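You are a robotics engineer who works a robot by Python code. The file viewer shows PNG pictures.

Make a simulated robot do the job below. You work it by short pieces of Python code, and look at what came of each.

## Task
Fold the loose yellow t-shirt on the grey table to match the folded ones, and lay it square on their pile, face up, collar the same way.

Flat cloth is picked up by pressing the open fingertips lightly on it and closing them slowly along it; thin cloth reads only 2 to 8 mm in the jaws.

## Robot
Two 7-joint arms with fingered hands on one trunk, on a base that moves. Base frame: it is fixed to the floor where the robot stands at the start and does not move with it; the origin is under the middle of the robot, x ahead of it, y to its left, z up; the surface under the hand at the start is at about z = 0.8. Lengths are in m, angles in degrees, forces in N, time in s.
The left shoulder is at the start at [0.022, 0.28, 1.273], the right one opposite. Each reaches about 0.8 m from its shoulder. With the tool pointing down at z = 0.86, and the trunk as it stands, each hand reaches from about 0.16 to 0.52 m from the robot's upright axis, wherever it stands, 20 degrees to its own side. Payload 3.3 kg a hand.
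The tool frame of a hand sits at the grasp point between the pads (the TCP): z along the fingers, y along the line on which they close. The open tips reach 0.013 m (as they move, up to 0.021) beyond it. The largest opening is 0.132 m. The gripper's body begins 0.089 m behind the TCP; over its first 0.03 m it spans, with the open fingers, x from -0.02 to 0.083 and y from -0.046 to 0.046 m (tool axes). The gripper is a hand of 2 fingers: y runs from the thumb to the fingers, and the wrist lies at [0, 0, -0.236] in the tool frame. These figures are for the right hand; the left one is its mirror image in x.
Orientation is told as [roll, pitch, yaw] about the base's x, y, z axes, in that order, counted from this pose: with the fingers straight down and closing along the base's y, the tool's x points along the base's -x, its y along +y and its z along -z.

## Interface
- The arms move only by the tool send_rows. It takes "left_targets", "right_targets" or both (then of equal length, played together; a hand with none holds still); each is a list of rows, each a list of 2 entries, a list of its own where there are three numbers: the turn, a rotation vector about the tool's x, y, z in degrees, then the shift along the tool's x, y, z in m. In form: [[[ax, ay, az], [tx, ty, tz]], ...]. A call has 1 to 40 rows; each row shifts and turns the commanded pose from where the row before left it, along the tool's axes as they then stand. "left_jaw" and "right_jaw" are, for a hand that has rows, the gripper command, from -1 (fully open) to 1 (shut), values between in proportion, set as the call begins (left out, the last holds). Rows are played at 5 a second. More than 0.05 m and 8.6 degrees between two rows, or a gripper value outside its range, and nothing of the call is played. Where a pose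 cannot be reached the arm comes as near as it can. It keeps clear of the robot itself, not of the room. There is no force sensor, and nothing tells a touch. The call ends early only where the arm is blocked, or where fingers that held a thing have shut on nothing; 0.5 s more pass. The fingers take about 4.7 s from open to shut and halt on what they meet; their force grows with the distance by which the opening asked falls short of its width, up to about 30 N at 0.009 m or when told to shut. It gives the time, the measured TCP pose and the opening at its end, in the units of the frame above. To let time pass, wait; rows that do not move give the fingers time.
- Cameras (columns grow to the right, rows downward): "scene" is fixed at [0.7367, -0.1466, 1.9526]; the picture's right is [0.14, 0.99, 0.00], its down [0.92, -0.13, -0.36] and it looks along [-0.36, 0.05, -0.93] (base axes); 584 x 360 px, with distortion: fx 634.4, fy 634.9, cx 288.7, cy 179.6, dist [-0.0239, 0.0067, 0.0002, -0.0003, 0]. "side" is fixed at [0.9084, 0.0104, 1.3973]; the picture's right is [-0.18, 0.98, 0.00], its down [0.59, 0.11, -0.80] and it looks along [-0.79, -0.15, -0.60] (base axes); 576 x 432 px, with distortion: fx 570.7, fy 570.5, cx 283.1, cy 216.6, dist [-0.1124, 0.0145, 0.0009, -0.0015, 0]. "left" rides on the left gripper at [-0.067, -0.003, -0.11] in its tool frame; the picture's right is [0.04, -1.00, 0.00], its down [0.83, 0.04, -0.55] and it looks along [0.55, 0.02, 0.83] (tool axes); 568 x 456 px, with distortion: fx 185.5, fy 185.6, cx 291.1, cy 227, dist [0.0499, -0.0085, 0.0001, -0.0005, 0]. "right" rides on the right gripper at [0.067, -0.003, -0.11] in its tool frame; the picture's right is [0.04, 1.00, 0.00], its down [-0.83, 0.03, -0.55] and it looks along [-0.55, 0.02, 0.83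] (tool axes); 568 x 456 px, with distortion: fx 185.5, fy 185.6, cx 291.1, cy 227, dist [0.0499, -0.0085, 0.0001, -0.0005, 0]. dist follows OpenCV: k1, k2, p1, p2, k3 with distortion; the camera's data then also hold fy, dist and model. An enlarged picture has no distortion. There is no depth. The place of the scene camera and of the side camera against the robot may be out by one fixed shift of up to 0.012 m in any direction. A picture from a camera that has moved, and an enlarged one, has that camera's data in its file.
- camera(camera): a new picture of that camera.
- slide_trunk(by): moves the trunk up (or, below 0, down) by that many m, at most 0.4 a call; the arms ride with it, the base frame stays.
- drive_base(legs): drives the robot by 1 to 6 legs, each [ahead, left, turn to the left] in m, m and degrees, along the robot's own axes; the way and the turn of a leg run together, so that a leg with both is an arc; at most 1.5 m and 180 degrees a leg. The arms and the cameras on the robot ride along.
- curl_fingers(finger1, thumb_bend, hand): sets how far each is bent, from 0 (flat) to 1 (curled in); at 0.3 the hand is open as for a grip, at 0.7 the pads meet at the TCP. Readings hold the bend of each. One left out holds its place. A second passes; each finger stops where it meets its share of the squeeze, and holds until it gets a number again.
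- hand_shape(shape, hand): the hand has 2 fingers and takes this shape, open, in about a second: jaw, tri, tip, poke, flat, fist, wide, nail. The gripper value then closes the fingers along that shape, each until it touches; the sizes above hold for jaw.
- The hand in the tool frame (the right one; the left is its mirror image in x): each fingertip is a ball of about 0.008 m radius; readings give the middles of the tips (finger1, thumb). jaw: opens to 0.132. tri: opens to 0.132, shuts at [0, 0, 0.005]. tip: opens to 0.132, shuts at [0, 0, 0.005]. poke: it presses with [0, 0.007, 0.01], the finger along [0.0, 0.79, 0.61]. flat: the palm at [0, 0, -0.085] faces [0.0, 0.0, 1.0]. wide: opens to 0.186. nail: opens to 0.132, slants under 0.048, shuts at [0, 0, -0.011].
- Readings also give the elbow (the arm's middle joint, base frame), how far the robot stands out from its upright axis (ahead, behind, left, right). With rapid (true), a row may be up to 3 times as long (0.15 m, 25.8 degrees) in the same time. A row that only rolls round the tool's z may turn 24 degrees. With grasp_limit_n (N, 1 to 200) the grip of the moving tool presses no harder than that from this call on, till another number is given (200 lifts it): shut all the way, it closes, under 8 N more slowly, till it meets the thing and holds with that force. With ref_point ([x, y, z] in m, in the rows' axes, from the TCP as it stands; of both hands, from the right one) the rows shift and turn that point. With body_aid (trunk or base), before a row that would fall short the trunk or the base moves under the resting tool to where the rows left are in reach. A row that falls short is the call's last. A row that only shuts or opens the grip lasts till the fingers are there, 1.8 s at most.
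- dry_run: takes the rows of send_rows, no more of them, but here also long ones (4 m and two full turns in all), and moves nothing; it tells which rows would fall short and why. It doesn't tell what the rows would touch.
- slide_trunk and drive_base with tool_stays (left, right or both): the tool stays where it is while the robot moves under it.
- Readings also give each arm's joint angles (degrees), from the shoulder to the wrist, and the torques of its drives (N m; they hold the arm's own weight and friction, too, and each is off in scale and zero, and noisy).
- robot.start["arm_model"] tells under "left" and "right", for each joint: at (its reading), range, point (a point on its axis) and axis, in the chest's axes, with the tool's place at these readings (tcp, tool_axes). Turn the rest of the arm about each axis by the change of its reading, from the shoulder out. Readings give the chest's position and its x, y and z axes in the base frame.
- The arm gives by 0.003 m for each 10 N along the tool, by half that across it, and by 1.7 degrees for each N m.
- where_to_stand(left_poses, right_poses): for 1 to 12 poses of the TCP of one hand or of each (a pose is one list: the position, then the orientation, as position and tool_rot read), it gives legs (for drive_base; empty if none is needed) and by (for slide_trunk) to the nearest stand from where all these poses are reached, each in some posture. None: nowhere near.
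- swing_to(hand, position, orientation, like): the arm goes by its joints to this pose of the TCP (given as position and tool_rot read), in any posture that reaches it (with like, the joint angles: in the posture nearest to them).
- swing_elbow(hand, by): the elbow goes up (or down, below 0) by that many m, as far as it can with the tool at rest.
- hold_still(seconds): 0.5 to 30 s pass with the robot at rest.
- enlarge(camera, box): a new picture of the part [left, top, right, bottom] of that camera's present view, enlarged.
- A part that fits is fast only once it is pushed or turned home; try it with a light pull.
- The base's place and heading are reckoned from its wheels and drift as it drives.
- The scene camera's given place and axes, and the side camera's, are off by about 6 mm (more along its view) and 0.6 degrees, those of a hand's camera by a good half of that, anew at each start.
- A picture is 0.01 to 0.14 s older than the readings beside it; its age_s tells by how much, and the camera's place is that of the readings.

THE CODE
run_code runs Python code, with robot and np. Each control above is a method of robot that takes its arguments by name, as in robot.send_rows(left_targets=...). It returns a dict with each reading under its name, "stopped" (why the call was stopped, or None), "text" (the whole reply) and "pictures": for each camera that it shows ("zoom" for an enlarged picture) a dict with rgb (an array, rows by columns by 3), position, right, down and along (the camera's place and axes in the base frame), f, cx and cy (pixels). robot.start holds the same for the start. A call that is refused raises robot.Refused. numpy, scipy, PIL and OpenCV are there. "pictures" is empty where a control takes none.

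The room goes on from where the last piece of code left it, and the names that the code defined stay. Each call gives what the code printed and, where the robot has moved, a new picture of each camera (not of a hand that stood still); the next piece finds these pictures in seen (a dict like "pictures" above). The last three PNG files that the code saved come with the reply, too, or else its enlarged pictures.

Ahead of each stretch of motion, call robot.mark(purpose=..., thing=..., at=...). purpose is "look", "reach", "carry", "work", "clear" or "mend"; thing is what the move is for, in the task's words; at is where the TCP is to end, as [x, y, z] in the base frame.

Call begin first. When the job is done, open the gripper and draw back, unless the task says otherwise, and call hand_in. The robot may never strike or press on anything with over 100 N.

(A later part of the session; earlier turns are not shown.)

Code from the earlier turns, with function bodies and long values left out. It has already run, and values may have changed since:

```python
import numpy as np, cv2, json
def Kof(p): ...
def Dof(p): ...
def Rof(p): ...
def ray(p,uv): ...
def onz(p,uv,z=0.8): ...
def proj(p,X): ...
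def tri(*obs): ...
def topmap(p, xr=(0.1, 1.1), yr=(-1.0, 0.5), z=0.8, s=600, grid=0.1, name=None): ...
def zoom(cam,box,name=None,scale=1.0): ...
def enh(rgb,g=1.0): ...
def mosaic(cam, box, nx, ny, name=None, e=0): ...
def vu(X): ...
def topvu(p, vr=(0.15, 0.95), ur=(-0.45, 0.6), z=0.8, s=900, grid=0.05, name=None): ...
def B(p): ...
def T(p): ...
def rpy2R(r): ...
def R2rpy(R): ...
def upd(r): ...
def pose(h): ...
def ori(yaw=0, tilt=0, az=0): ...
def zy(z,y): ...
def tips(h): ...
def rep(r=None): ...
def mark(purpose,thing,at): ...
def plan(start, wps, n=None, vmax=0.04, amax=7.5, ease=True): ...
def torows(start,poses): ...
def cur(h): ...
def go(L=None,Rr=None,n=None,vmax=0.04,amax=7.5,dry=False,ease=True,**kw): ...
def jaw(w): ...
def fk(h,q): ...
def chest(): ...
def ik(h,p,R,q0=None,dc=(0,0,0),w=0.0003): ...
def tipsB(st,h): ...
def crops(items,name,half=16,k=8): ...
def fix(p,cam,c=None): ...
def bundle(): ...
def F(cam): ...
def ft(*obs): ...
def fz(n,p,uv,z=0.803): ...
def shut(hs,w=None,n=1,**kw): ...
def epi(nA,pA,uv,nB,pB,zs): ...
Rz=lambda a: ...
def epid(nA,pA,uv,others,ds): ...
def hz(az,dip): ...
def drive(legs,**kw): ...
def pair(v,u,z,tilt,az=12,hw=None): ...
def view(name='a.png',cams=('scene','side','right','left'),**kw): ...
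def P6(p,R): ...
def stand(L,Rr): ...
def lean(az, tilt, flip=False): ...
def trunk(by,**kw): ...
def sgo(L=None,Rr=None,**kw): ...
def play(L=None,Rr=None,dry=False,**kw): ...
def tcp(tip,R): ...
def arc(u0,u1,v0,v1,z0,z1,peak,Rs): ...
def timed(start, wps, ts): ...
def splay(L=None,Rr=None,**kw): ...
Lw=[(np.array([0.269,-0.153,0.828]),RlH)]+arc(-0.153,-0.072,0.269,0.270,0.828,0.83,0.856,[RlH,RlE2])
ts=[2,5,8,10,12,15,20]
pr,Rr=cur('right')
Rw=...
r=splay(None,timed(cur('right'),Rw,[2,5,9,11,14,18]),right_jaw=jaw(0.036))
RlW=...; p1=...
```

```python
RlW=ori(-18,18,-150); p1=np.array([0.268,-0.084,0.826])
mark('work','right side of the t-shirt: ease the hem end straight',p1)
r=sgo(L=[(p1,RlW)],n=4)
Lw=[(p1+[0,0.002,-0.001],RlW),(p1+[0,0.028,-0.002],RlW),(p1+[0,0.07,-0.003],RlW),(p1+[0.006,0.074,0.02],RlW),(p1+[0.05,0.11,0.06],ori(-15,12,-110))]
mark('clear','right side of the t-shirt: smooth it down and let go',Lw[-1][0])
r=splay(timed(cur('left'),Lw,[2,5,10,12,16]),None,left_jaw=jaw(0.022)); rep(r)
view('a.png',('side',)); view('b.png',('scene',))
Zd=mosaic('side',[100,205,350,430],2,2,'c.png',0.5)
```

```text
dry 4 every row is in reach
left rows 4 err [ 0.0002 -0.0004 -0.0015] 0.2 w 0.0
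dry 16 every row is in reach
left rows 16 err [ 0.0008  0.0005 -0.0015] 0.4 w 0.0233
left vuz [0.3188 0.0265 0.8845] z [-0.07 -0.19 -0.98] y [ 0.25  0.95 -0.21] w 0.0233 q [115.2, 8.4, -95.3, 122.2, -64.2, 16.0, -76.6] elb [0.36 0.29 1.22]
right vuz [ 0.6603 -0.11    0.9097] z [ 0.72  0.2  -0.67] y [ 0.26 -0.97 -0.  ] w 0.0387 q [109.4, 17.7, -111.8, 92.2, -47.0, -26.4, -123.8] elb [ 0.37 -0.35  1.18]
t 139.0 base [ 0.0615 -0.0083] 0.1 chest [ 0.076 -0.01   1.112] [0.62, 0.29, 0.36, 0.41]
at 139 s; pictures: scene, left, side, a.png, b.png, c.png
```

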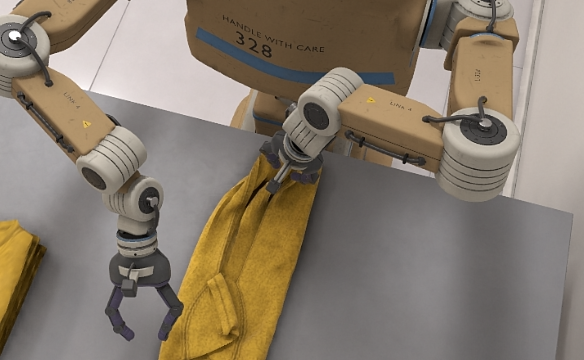

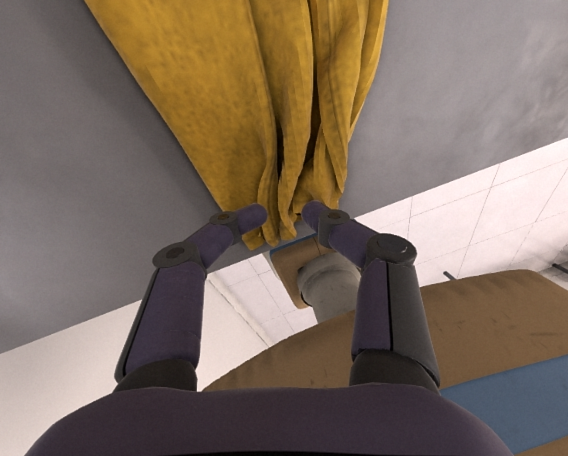

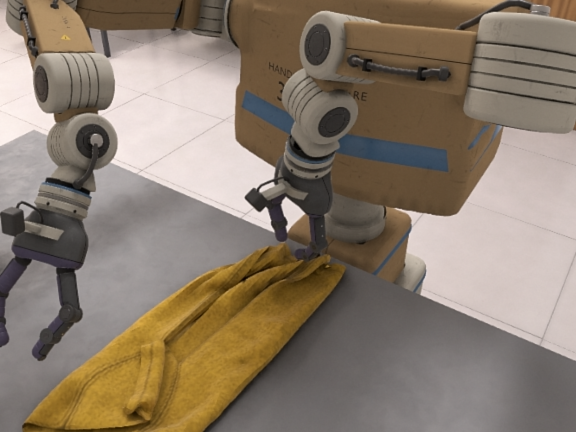

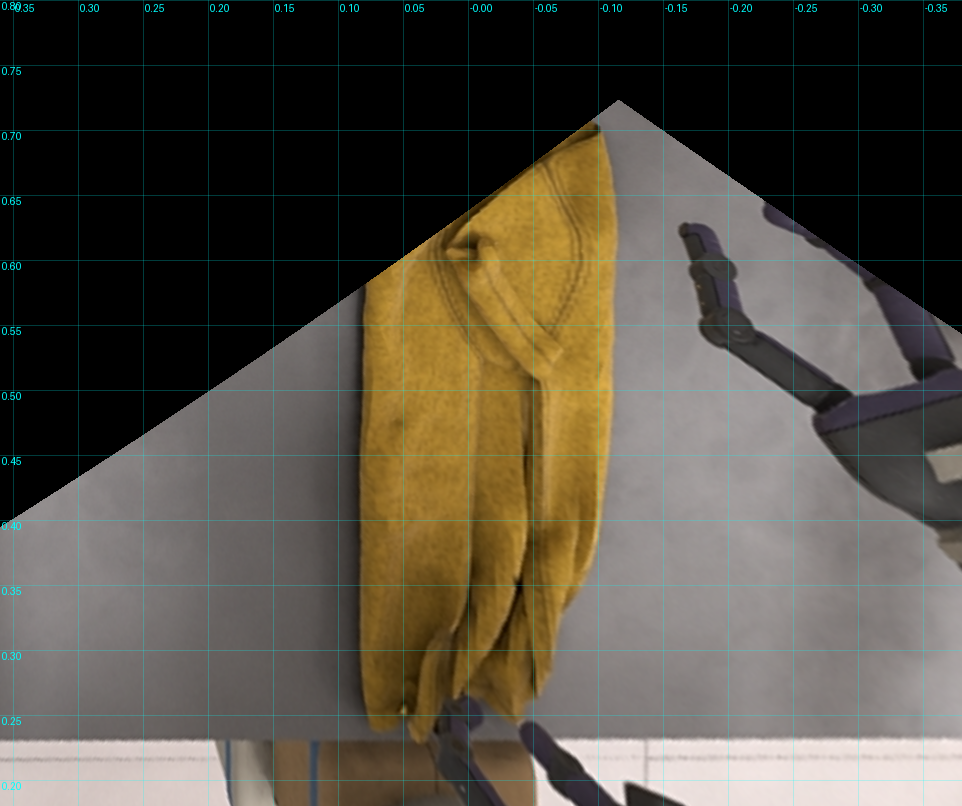

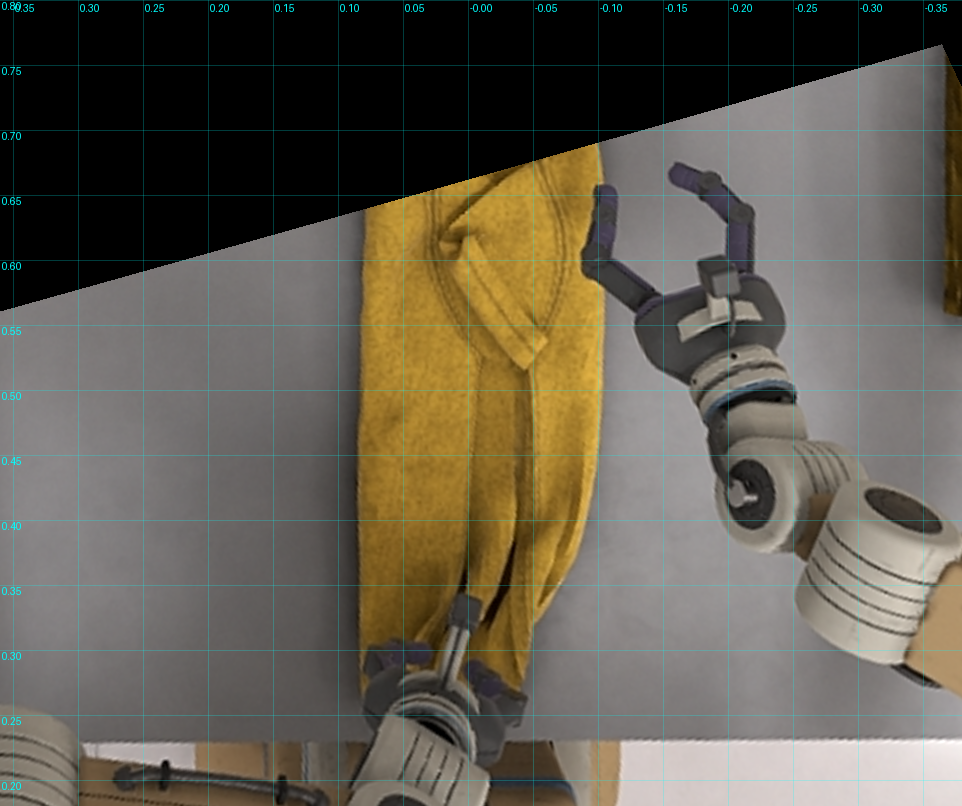

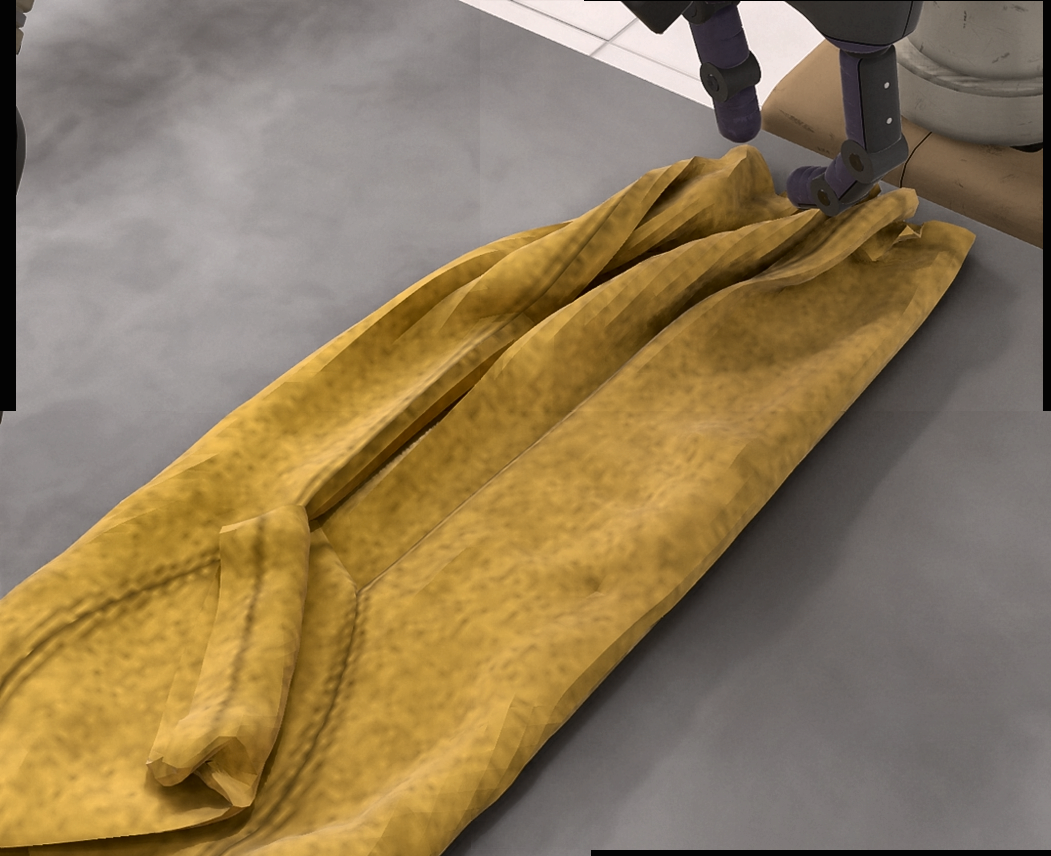

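```python
Zl_=mosaic('left',[190,40,400,260],2,2,'a.png',0.6)
Zd=mosaic('side',[205,232,350,310],2,1,'b.png',0.6)
```

```text
at 139 s; pictures: a.png, b.png
```

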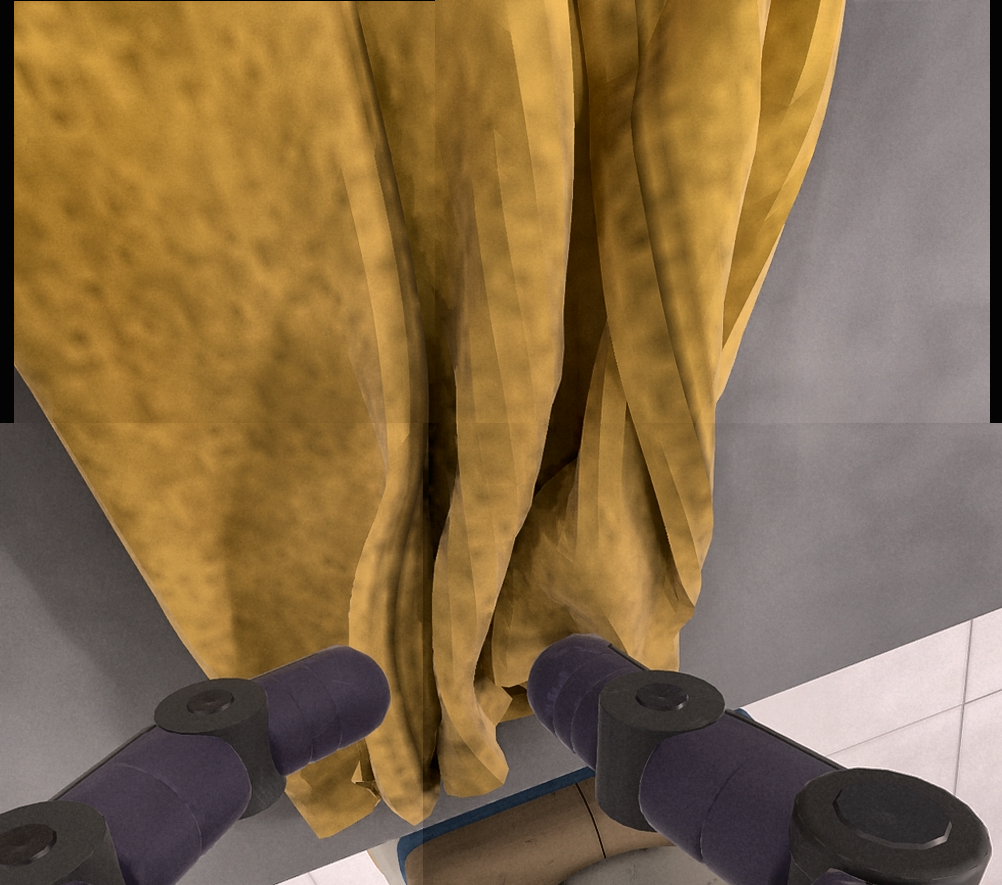

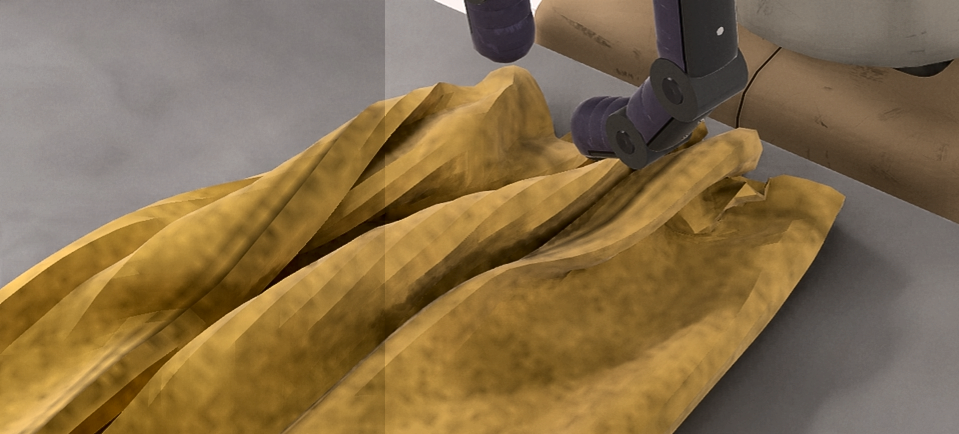

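```python
RlP=ori(40,28,-120); pin=tcp([0.283,0.056,0.8135],RlP)
RrP=ori(180,16,130); hov=np.array([0.30,-0.075,0.885])
mark('mend','hem of the t-shirt: pin it and spread the pleats',[0.283,-0.04,0.822])
Lw=[(pin+[0.01,0.005,0.04],RlP),(pin+[0,0,0.008],RlP)]
Rw=[([0.52,-0.15,0.92],ori(188,25,30)),([0.38,-0.13,0.905],ori(182,10,100)),(hov,RrP)]
r=splay(timed(cur('left'),Lw,[10,15]),timed(cur('right'),Rw,[6,11,15]),left_jaw=jaw(0.012),right_jaw=jaw(0.026)); rep(r)
Zr_=mosaic('right',[170,90,400,290],2,2,'a.png',0.6)
Zd=mosaic('side',[205,222,350,310],2,1,'b.png',0.6)
Zs_=mosaic('scene',[215,135,330,215],2,1,'c.png',0.5)
```

```text
dry 15 every row is in reach
left rows 15 err [ 0.0005  0.0011 -0.002 ] 0.1 w 0.0118
right rows 15 err [ 0.0002 -0.0009 -0.0007] 0.2 w 0.025
left vuz [0.2847 0.0594 0.8244] z [-0.24 -0.41 -0.88] y [-0.66  0.73 -0.16] w 0.0118 q [96.6, 27.9, -98.3, 130.6, -56.2, 6.3, -37.0] elb [0.36 0.38 1.12]
right vuz [ 0.3002 -0.0759  0.8843] z [-0.17  0.21 -0.96] y [-0.02 -0.98 -0.21] w 0.025 q [112.2, 17.0, -93.6, 127.4, -64.3, 19.7, -63.7] elb [ 0.36 -0.35  1.2 ]
t 143.1 base [ 0.0615 -0.0083] 0.1 chest [ 0.076 -0.009  1.112] [0.38, 0.29, 0.45, 0.4]
at 143 s; pictures: scene, right, left, side, a.png, b.png, c.png
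```

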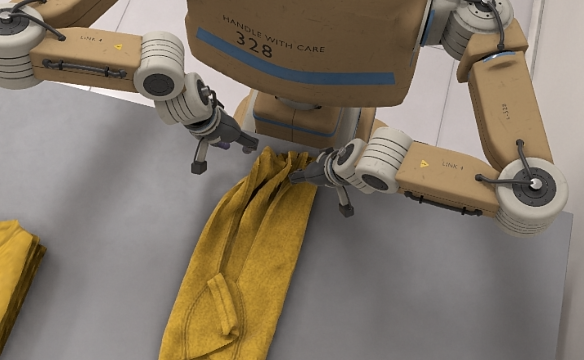

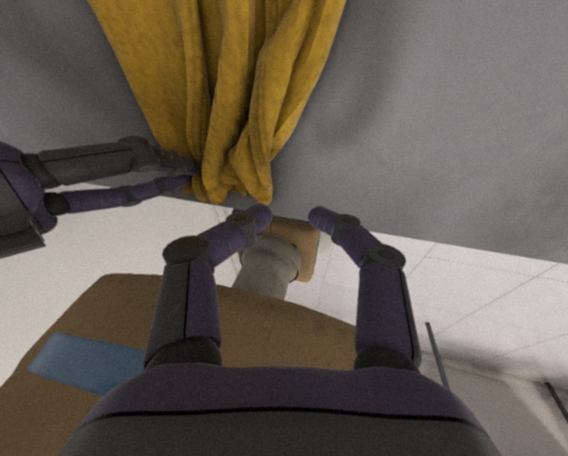

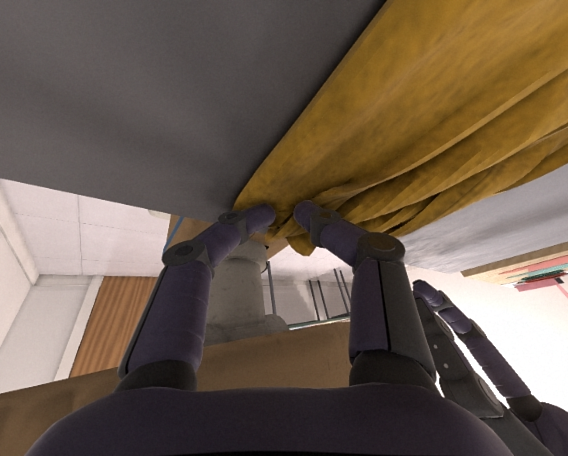

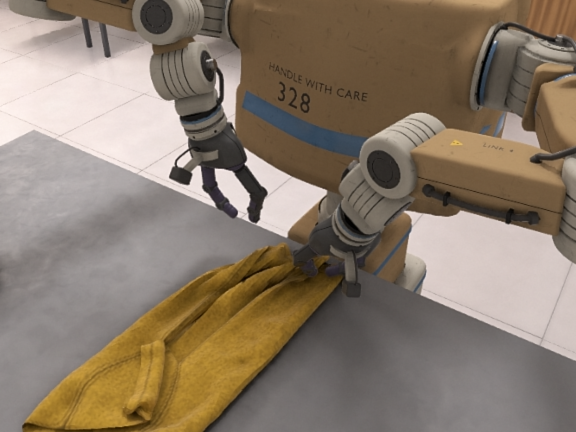

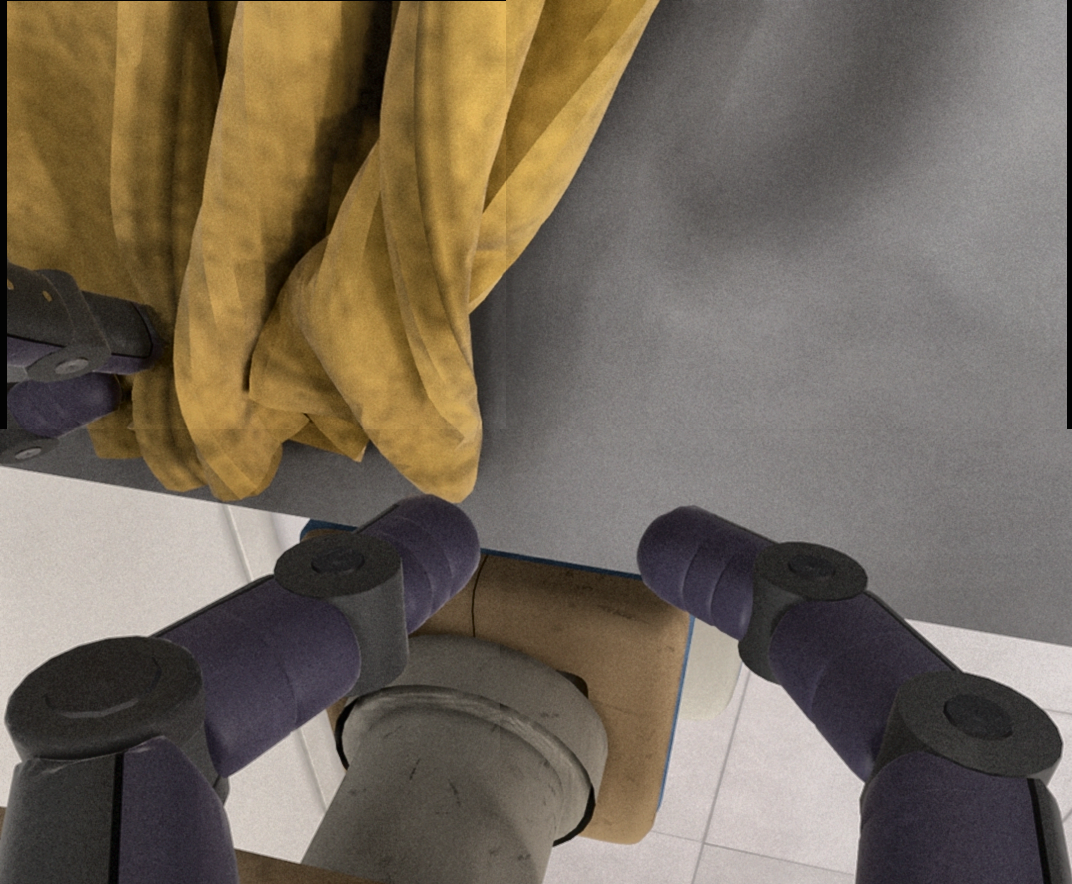

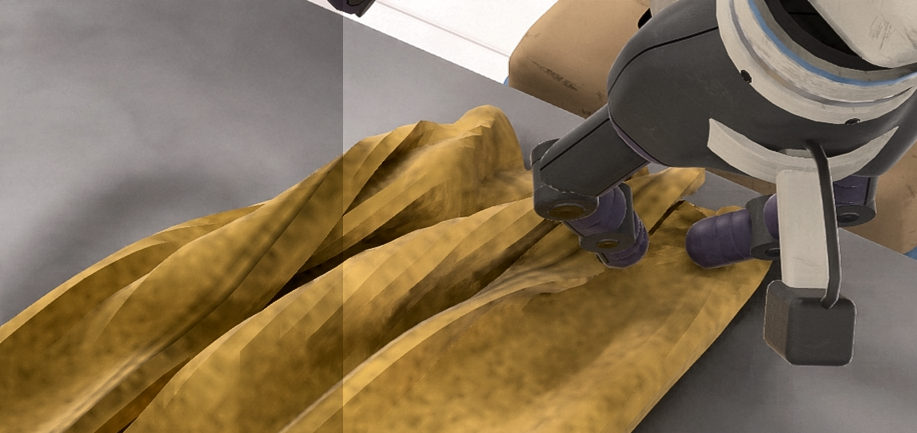

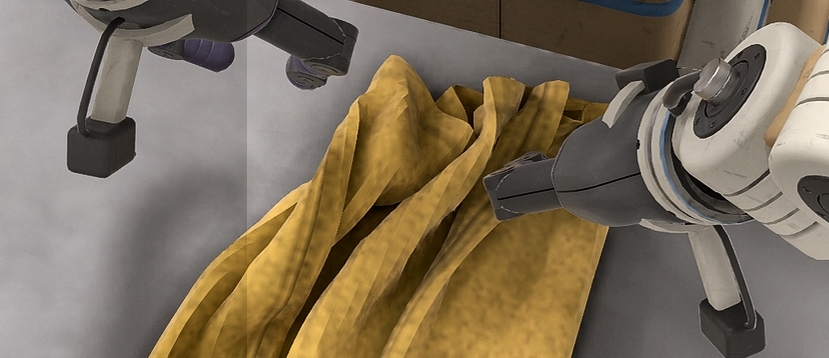

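```python
print('tip',ft(('scene',Zs_,(395,57)),('side',Zd,(490,107)),('right',Zr_,(460,497))))
print('seam top',ft(('scene',Zs_,(352,110)),('side',Zd,(420,123)),('right',Zr_,(455,420))))
print('inner',ft(('scene',Zs_,(472,130)),('right',Zr_,(252,395))))
print('seam mid',ft(('scene',Zs_,(318,215)),('side',Zd,(320,190)),('right',Zr_,(420,140))))
```

```text
tip (array([ 0.2532, -0.0316,  0.8122]), [0.0027, 0.0009, 0.002])
seam top (array([ 0.2875, -0.0381,  0.8265]), [0.0036, 0.0018, 0.0027])
inner (array([0.2825, 0.0145, 0.822 ]), [0.0018, 0.0018])
seam mid (array([ 0.3434, -0.0376,  0.8351]), [0.0028, 0.0033, 0.0017])
at 143 s; pictures: none, as the robot has not moved
```

```python
gR=tcp([0.271,-0.036,0.8175],RrP)
r=sgo(L=[(pin,RlP)],Rr=[(gR+[0.005,-0.008,0.03],RrP),(gR,RrP)],vmax=0.016)
print([t.round(4) for h in ('left','right') for t in tips(h)])
r=shut(['right'],n=1,grasp_limit_n=12)
zoom('right',[200,130,380,280],'a.png')
pe=np.array([0.278,-0.135,0.83])
mark('mend','hem of the t-shirt: spread the pleats',pe)
r=sgo(Rr=[(gR+[0,-0.02,0.012],RrP),(pe,ori(180,12,150))],vmax=0.014); rep(r)
Zs_=mosaic('scene',[180,115,330,250],2,2,'b.png',0.5)
Zr_=mosaic('right',[60,2,400,290],2,2,'c.png',0.5)
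```

```text
dry 8 every row is in reach
left rows 8 err [ 0.0007  0.0017 -0.0002] 0.2 w 0.012
right rows 8 err [ 0.0002 -0.0011 -0.0008] 0.2 w 0.025
[array([0.2757, 0.0684, 0.8116]), array([0.2938, 0.0476, 0.816 ]), array([ 0.2704, -0.0581,  0.8127]), array([ 0.2716, -0.0167,  0.8214])]
right rows 1 err [ 0.0002 -0.0011 -0.0009] 0.2 w 0.0
dry 10 every row is in reach
right rows 10 err [ 0.0005 -0.0016 -0.001 ] 0.3 w 0.0
left vuz [0.2855 0.0595 0.8185] z [-0.24 -0.41 -0.88] y [-0.66  0.73 -0.16] w 0.0133 q [95.6, 27.9, -98.9, 129.9, -56.1, 5.6, -38.2] elb [0.36 0.38 1.12]
right vuz [ 0.2785 -0.1366  0.829 ] z [-0.18  0.1  -0.98] y [-0.01 -0.99 -0.1 ] w 0.0 q [107.6, 20.1, -101.3, 135.7, -66.2, 11.4, -63.6] elb [ 0.37 -0.36  1.18]
t 149.4 base [ 0.0615 -0.0083] 0.1 chest [ 0.075 -0.009  1.112] [0.38, 0.29, 0.45, 0.42]
at 149 s; pictures: scene, right, left, side, a.png, b.png, c.png
```

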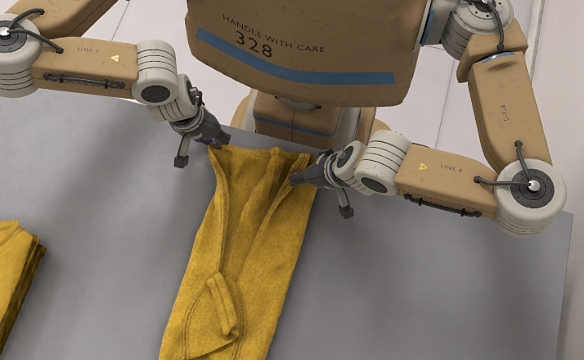

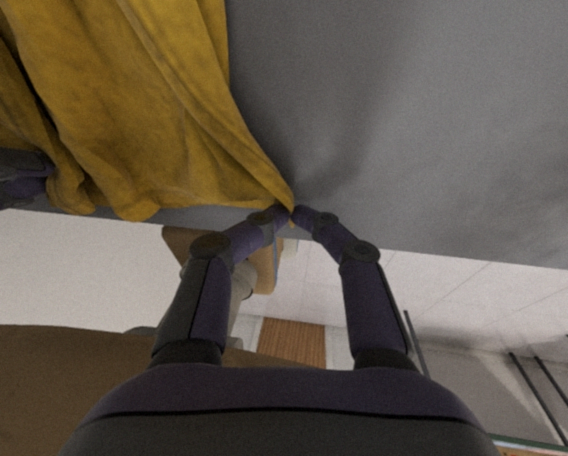

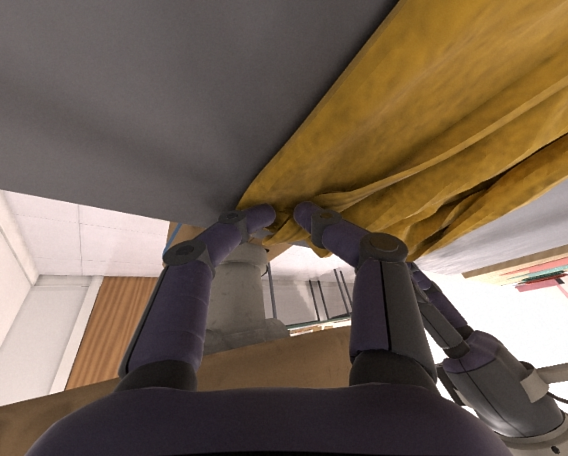

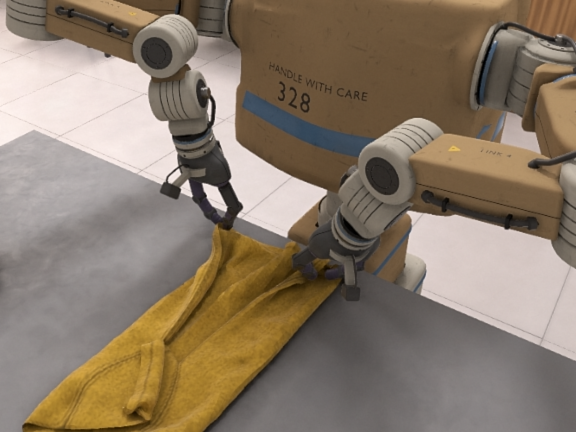

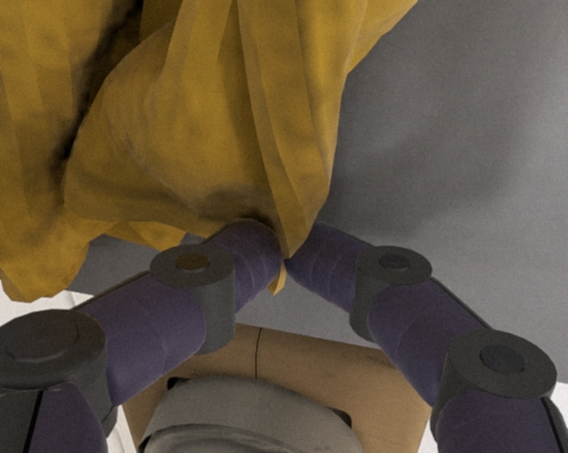

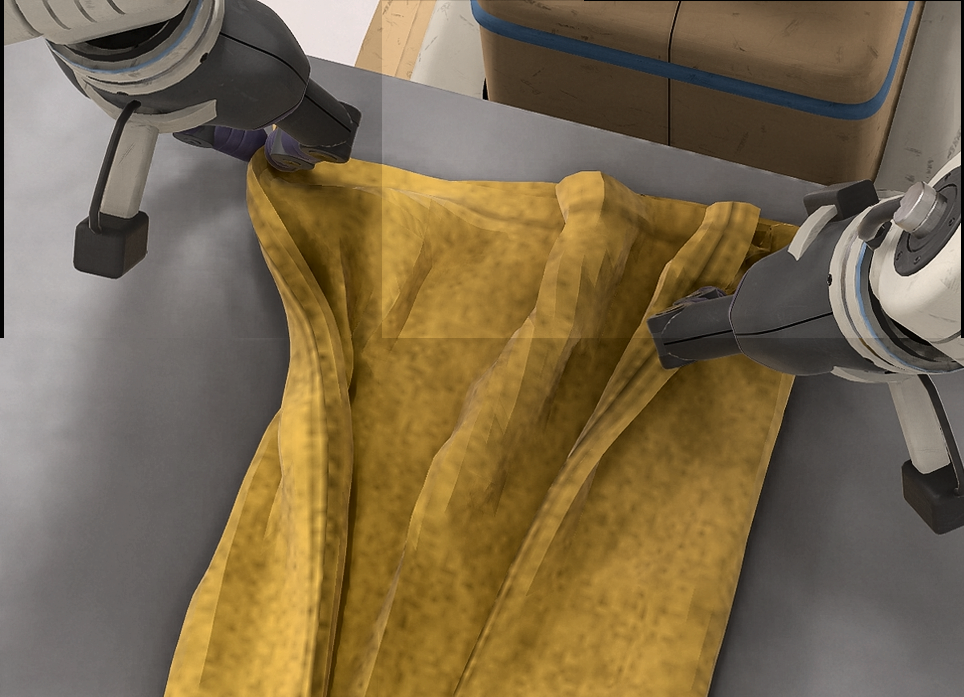

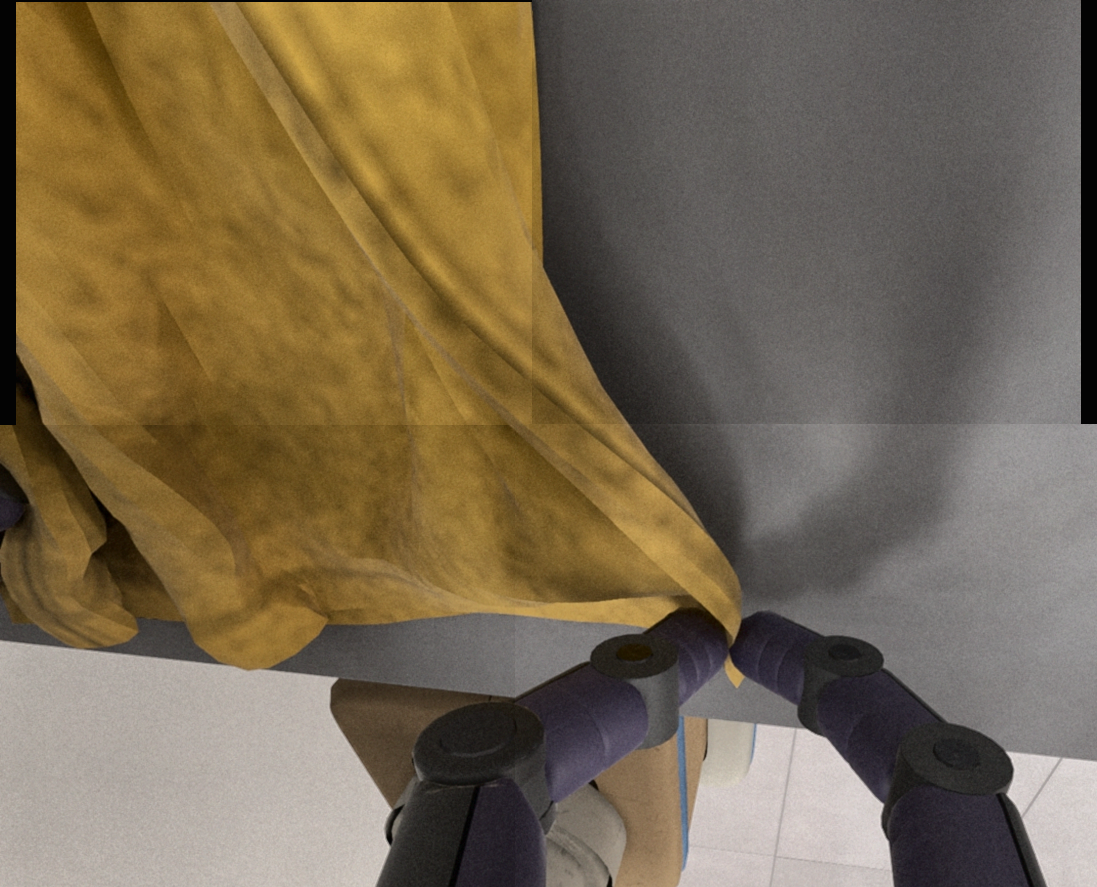

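```python
pe=np.array([0.274,-0.171,0.824])
mark('mend','hem of the t-shirt: spread the pleats',pe)
r=sgo(Rr=[(pe,ori(180,12,170))],n=5); rep(r)
Zs_=mosaic('scene',[170,110,330,270],2,2,'b.png',0.5)
Zr_=mosaic('right',[20,2,400,290],2,2,'c.png',0.5)
view('a.png',('scene',))
```

```text
dry 5 every row is in reach
right rows 5 err [ 0.0005 -0.002  -0.0008] 0.3 w 0.0
left vuz [0.2855 0.0592 0.8184] z [-0.24 -0.41 -0.88] y [-0.66  0.73 -0.16] w 0.0138 q [95.6, 27.9, -98.9, 129.9, -56.1, 5.6, -38.2] elb [0.36 0.38 1.12]
right vuz [ 0.2745 -0.173   0.8232] z [-0.2   0.04 -0.98] y [-0.   -1.   -0.04] w 0.0 q [107.7, 23.8, -103.4, 137.5, -68.5, 13.2, -66.1] elb [ 0.36 -0.38  1.18]
t 150.8 base [ 0.0615 -0.0083] 0.1 chest [ 0.075 -0.009  1.112] [0.37, 0.29, 0.45, 0.44]
at 151 s; pictures: scene, right, side, b.png, c.png, a.png
```

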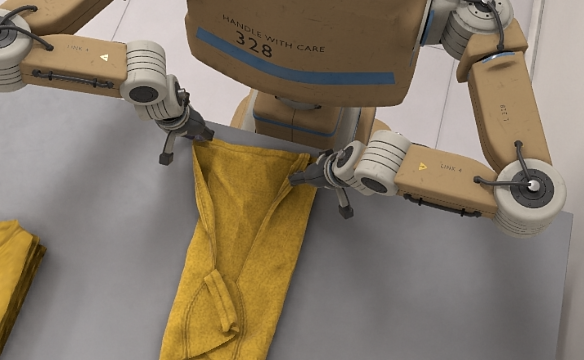

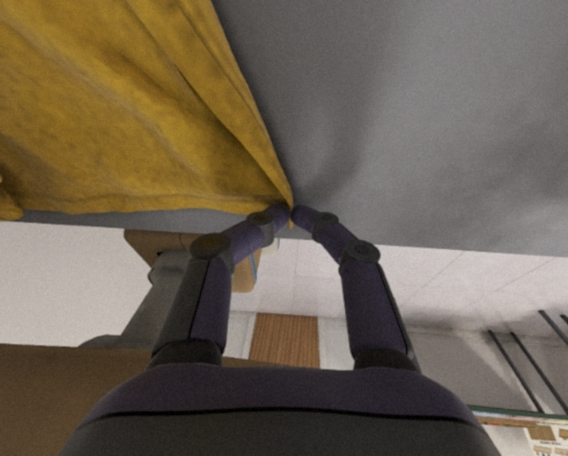

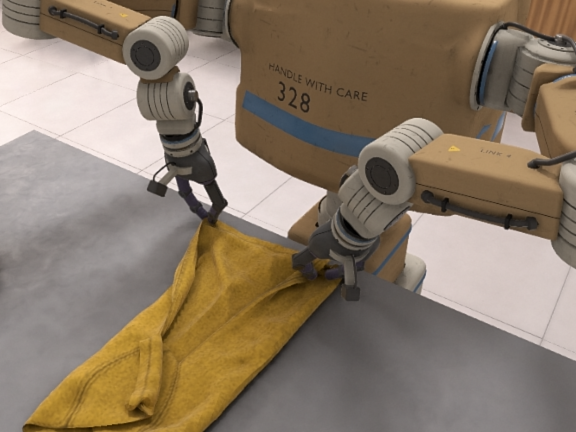

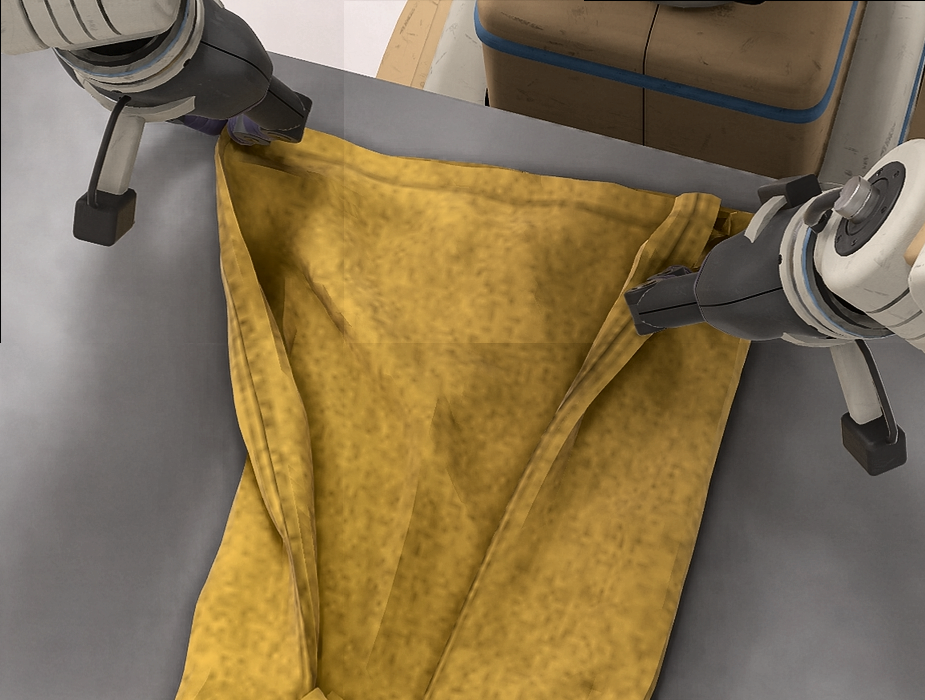

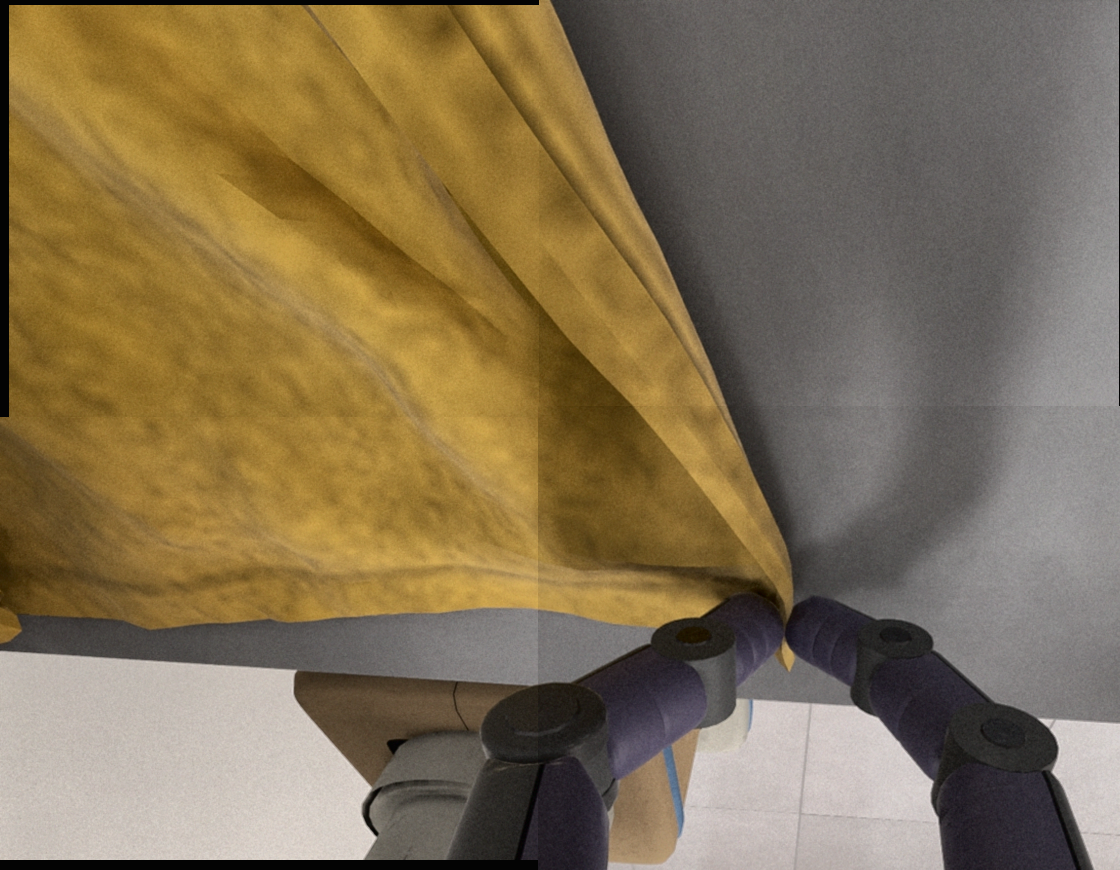

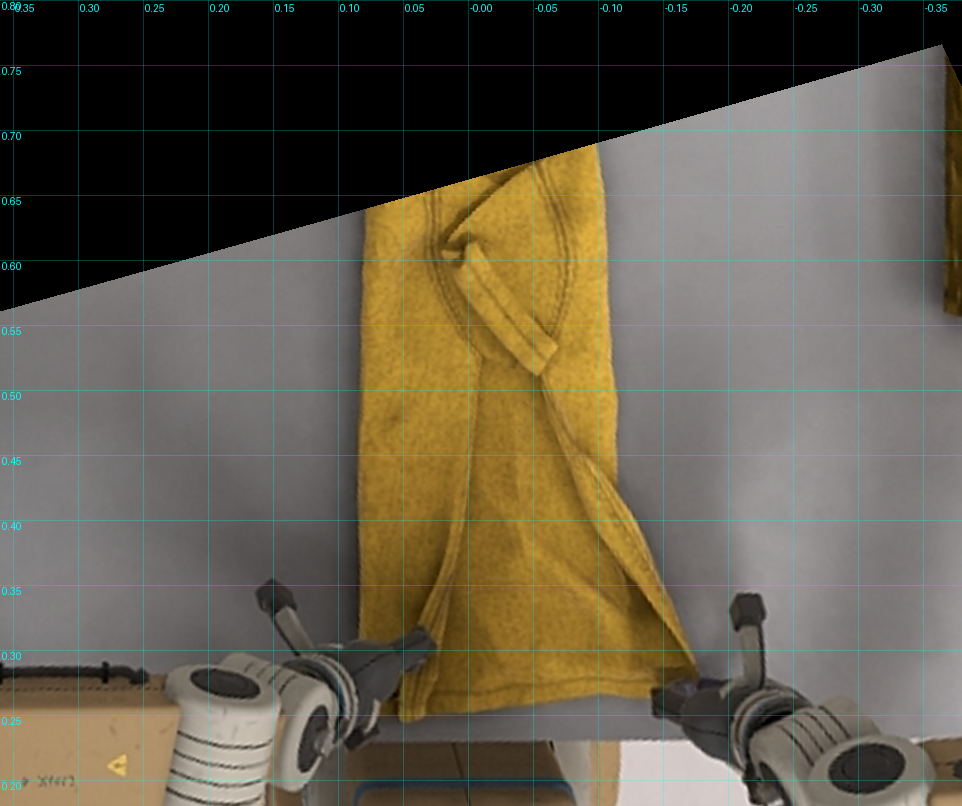

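```python
Rr=cur('right')[1]; RrE3=ori(180,15,165)
Rw=arc(-0.171,-0.046,0.272,0.260,0.826,0.826,0.868,[Rr,RrE3])
mark('work','right side of the t-shirt: fold the hem end over',Rw[-1][0])
r=splay(None,timed(cur('right'),Rw,[4,7,9,11,14,18])); rep(r)
Zs_=mosaic('scene',[170,110,330,270],2,2,'b.png',0.5)
Zr_=mosaic('right',[120,2,450,290],2,2,'c.png',0.5)
view('a.png',('scene',))
```

```text
dry 18 every row is in reach
right rows 18 err [ 0.0009 -0.0013 -0.0015] 0.4 w 0.0
left vuz [0.2854 0.0596 0.8184] z [-0.24 -0.41 -0.88] y [-0.66  0.73 -0.16] w 0.0138 q [95.6, 27.8, -98.9, 129.9, -56.0, 5.5, -38.2] elb [0.36 0.38 1.12]
right vuz [ 0.2609 -0.0473  0.8245] z [-0.24  0.07 -0.97] y [-0.   -1.   -0.07] w 0.0 q [105.9, 0.3, -100.0, 119.4, -64.6, 16.5, -59.2] elb [ 0.38 -0.26  1.17]
t 155.0 base [ 0.0615 -0.0083] 0.1 chest [ 0.075 -0.009  1.112] [0.39, 0.29, 0.45, 0.33]
at 155 s; pictures: scene, right, side, b.png, c.png, a.png
```

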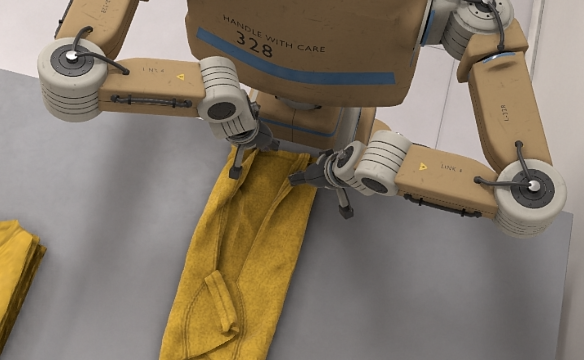

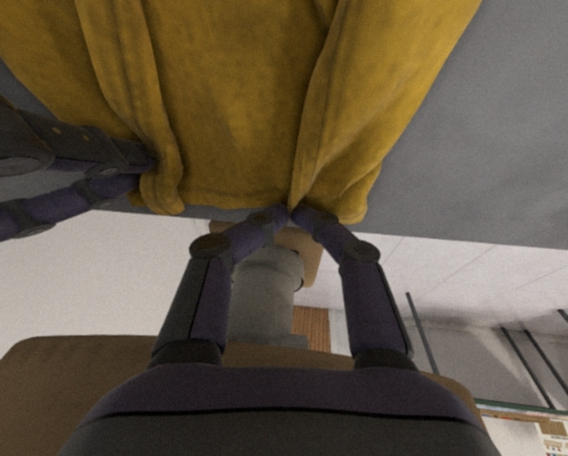

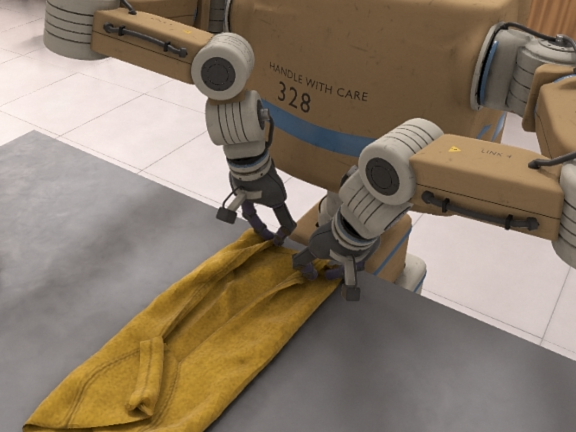

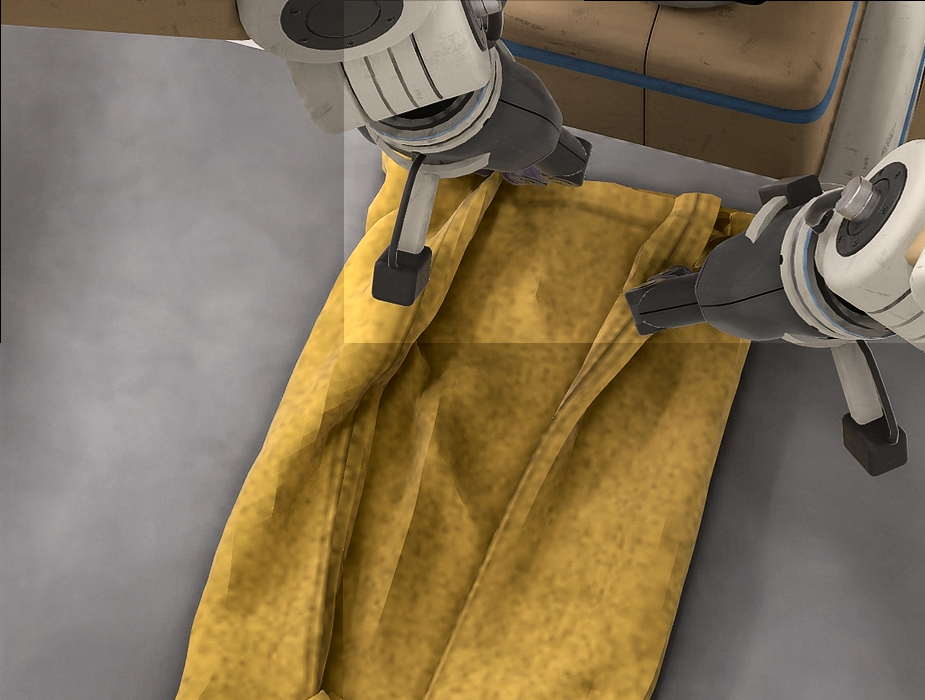

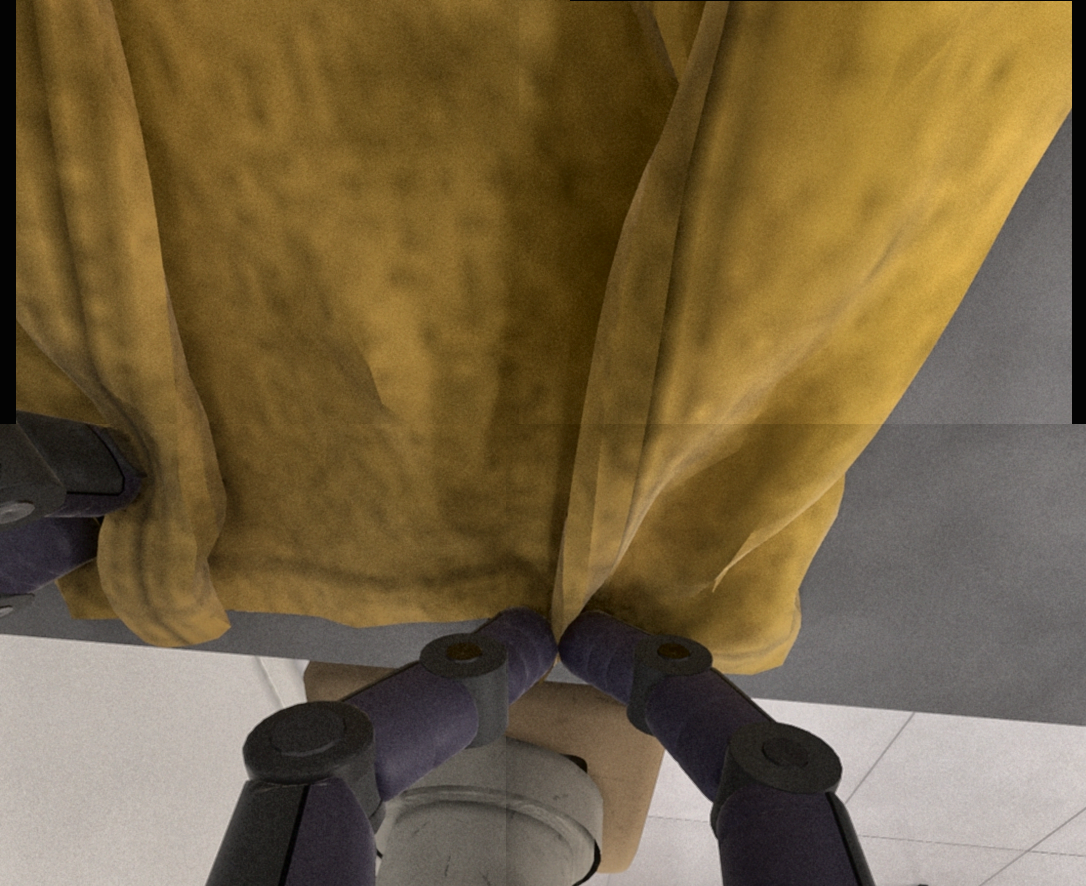

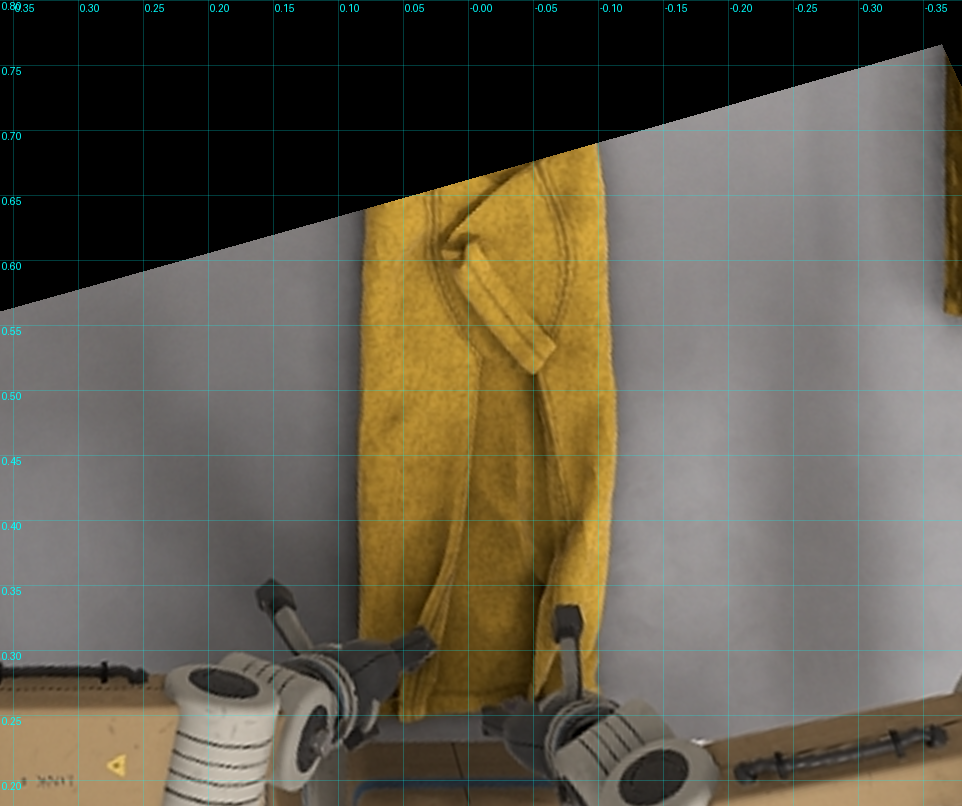

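```python
pr,Rr=cur('right'); pl,Rl=cur('left')
mark('clear','t-shirt: let go of the hem corner',[0.29,-0.075,0.875])
r=sgo(Rr=[(pr+[-0.006,0.002,0],Rr)],n=2)
pr=cur('right')[0]
RlF=ori(90,18,-100); RrF=ori(90,18,100)
Rw=[(pr+[0,0.008,0.001],Rr),(pr+[0,0.016,0.004],Rr),(pr+[0.006,0.012,0.03],ori(176,15,160)),(np.array([0.295,-0.072,0.872]),ori(135,16,130)),(np.array([0.295,-0.074,0.868]),RrF)]
Lw=[(pl,Rl),(pl+[0,0,0.004],Rl),(pl+[0.002,0.002,0.03],Rl),(np.array([0.295,0.06,0.868]),ori(65,22,-110)),(np.array([0.295,0.056,0.868]),RlF)]
ts=[2,5,8,14,21]
r=splay(timed(cur('left'),Lw,ts),timed(cur('right'),Rw,ts),left_jaw=jaw(0.03),right_jaw=jaw(0.03)); rep(r)
Zs_=mosaic('scene',[160,120,330,358],2,3,'b.png',0.4)
topvu([fix(Zs_,'scene')],vr=(0.2,0.72),ur=(-0.2,0.2),z=0.807,s=1900,name='a.png')
Zd=mosaic('side',[120,215,360,400],2,2,'c.png',0.5)
```

```text
dry 2 every row is in reach
right rows 2 err [ 0.0004 -0.0007 -0.0009] 0.6 w 0.0
dry 21 every row is in reach
left rows 21 err [ 0.0015  0.0009 -0.0013] 0.1 w 0.0293
right rows 21 err [ 0.0006 -0.0018 -0.0005] 0.1 w 0.0309
left vuz [0.2965 0.0569 0.8667] z [-0.05 -0.3  -0.95] y [-1.    0.01  0.05] w 0.0293 q [109.7, 19.4, -94.2, 137.1, -62.4, 5.2, 30.5] elb [0.36 0.34 1.19]
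right vuz [ 0.2956 -0.0758  0.8675] z [-0.05  0.31 -0.95] y [-1.   -0.01  0.05] w 0.0309 q [107.4, 19.8, -91.3, 137.7, -65.4, 5.3, 31.3] elb [ 0.37 -0.36  1.18]
t 160.7 base [ 0.0615 -0.0083] 0.1 chest [ 0.075 -0.009  1.111] [0.38, 0.29, 0.41, 0.42]
at 161 s; pictures: scene, right, left, side, b.png, a.png, c.png
```

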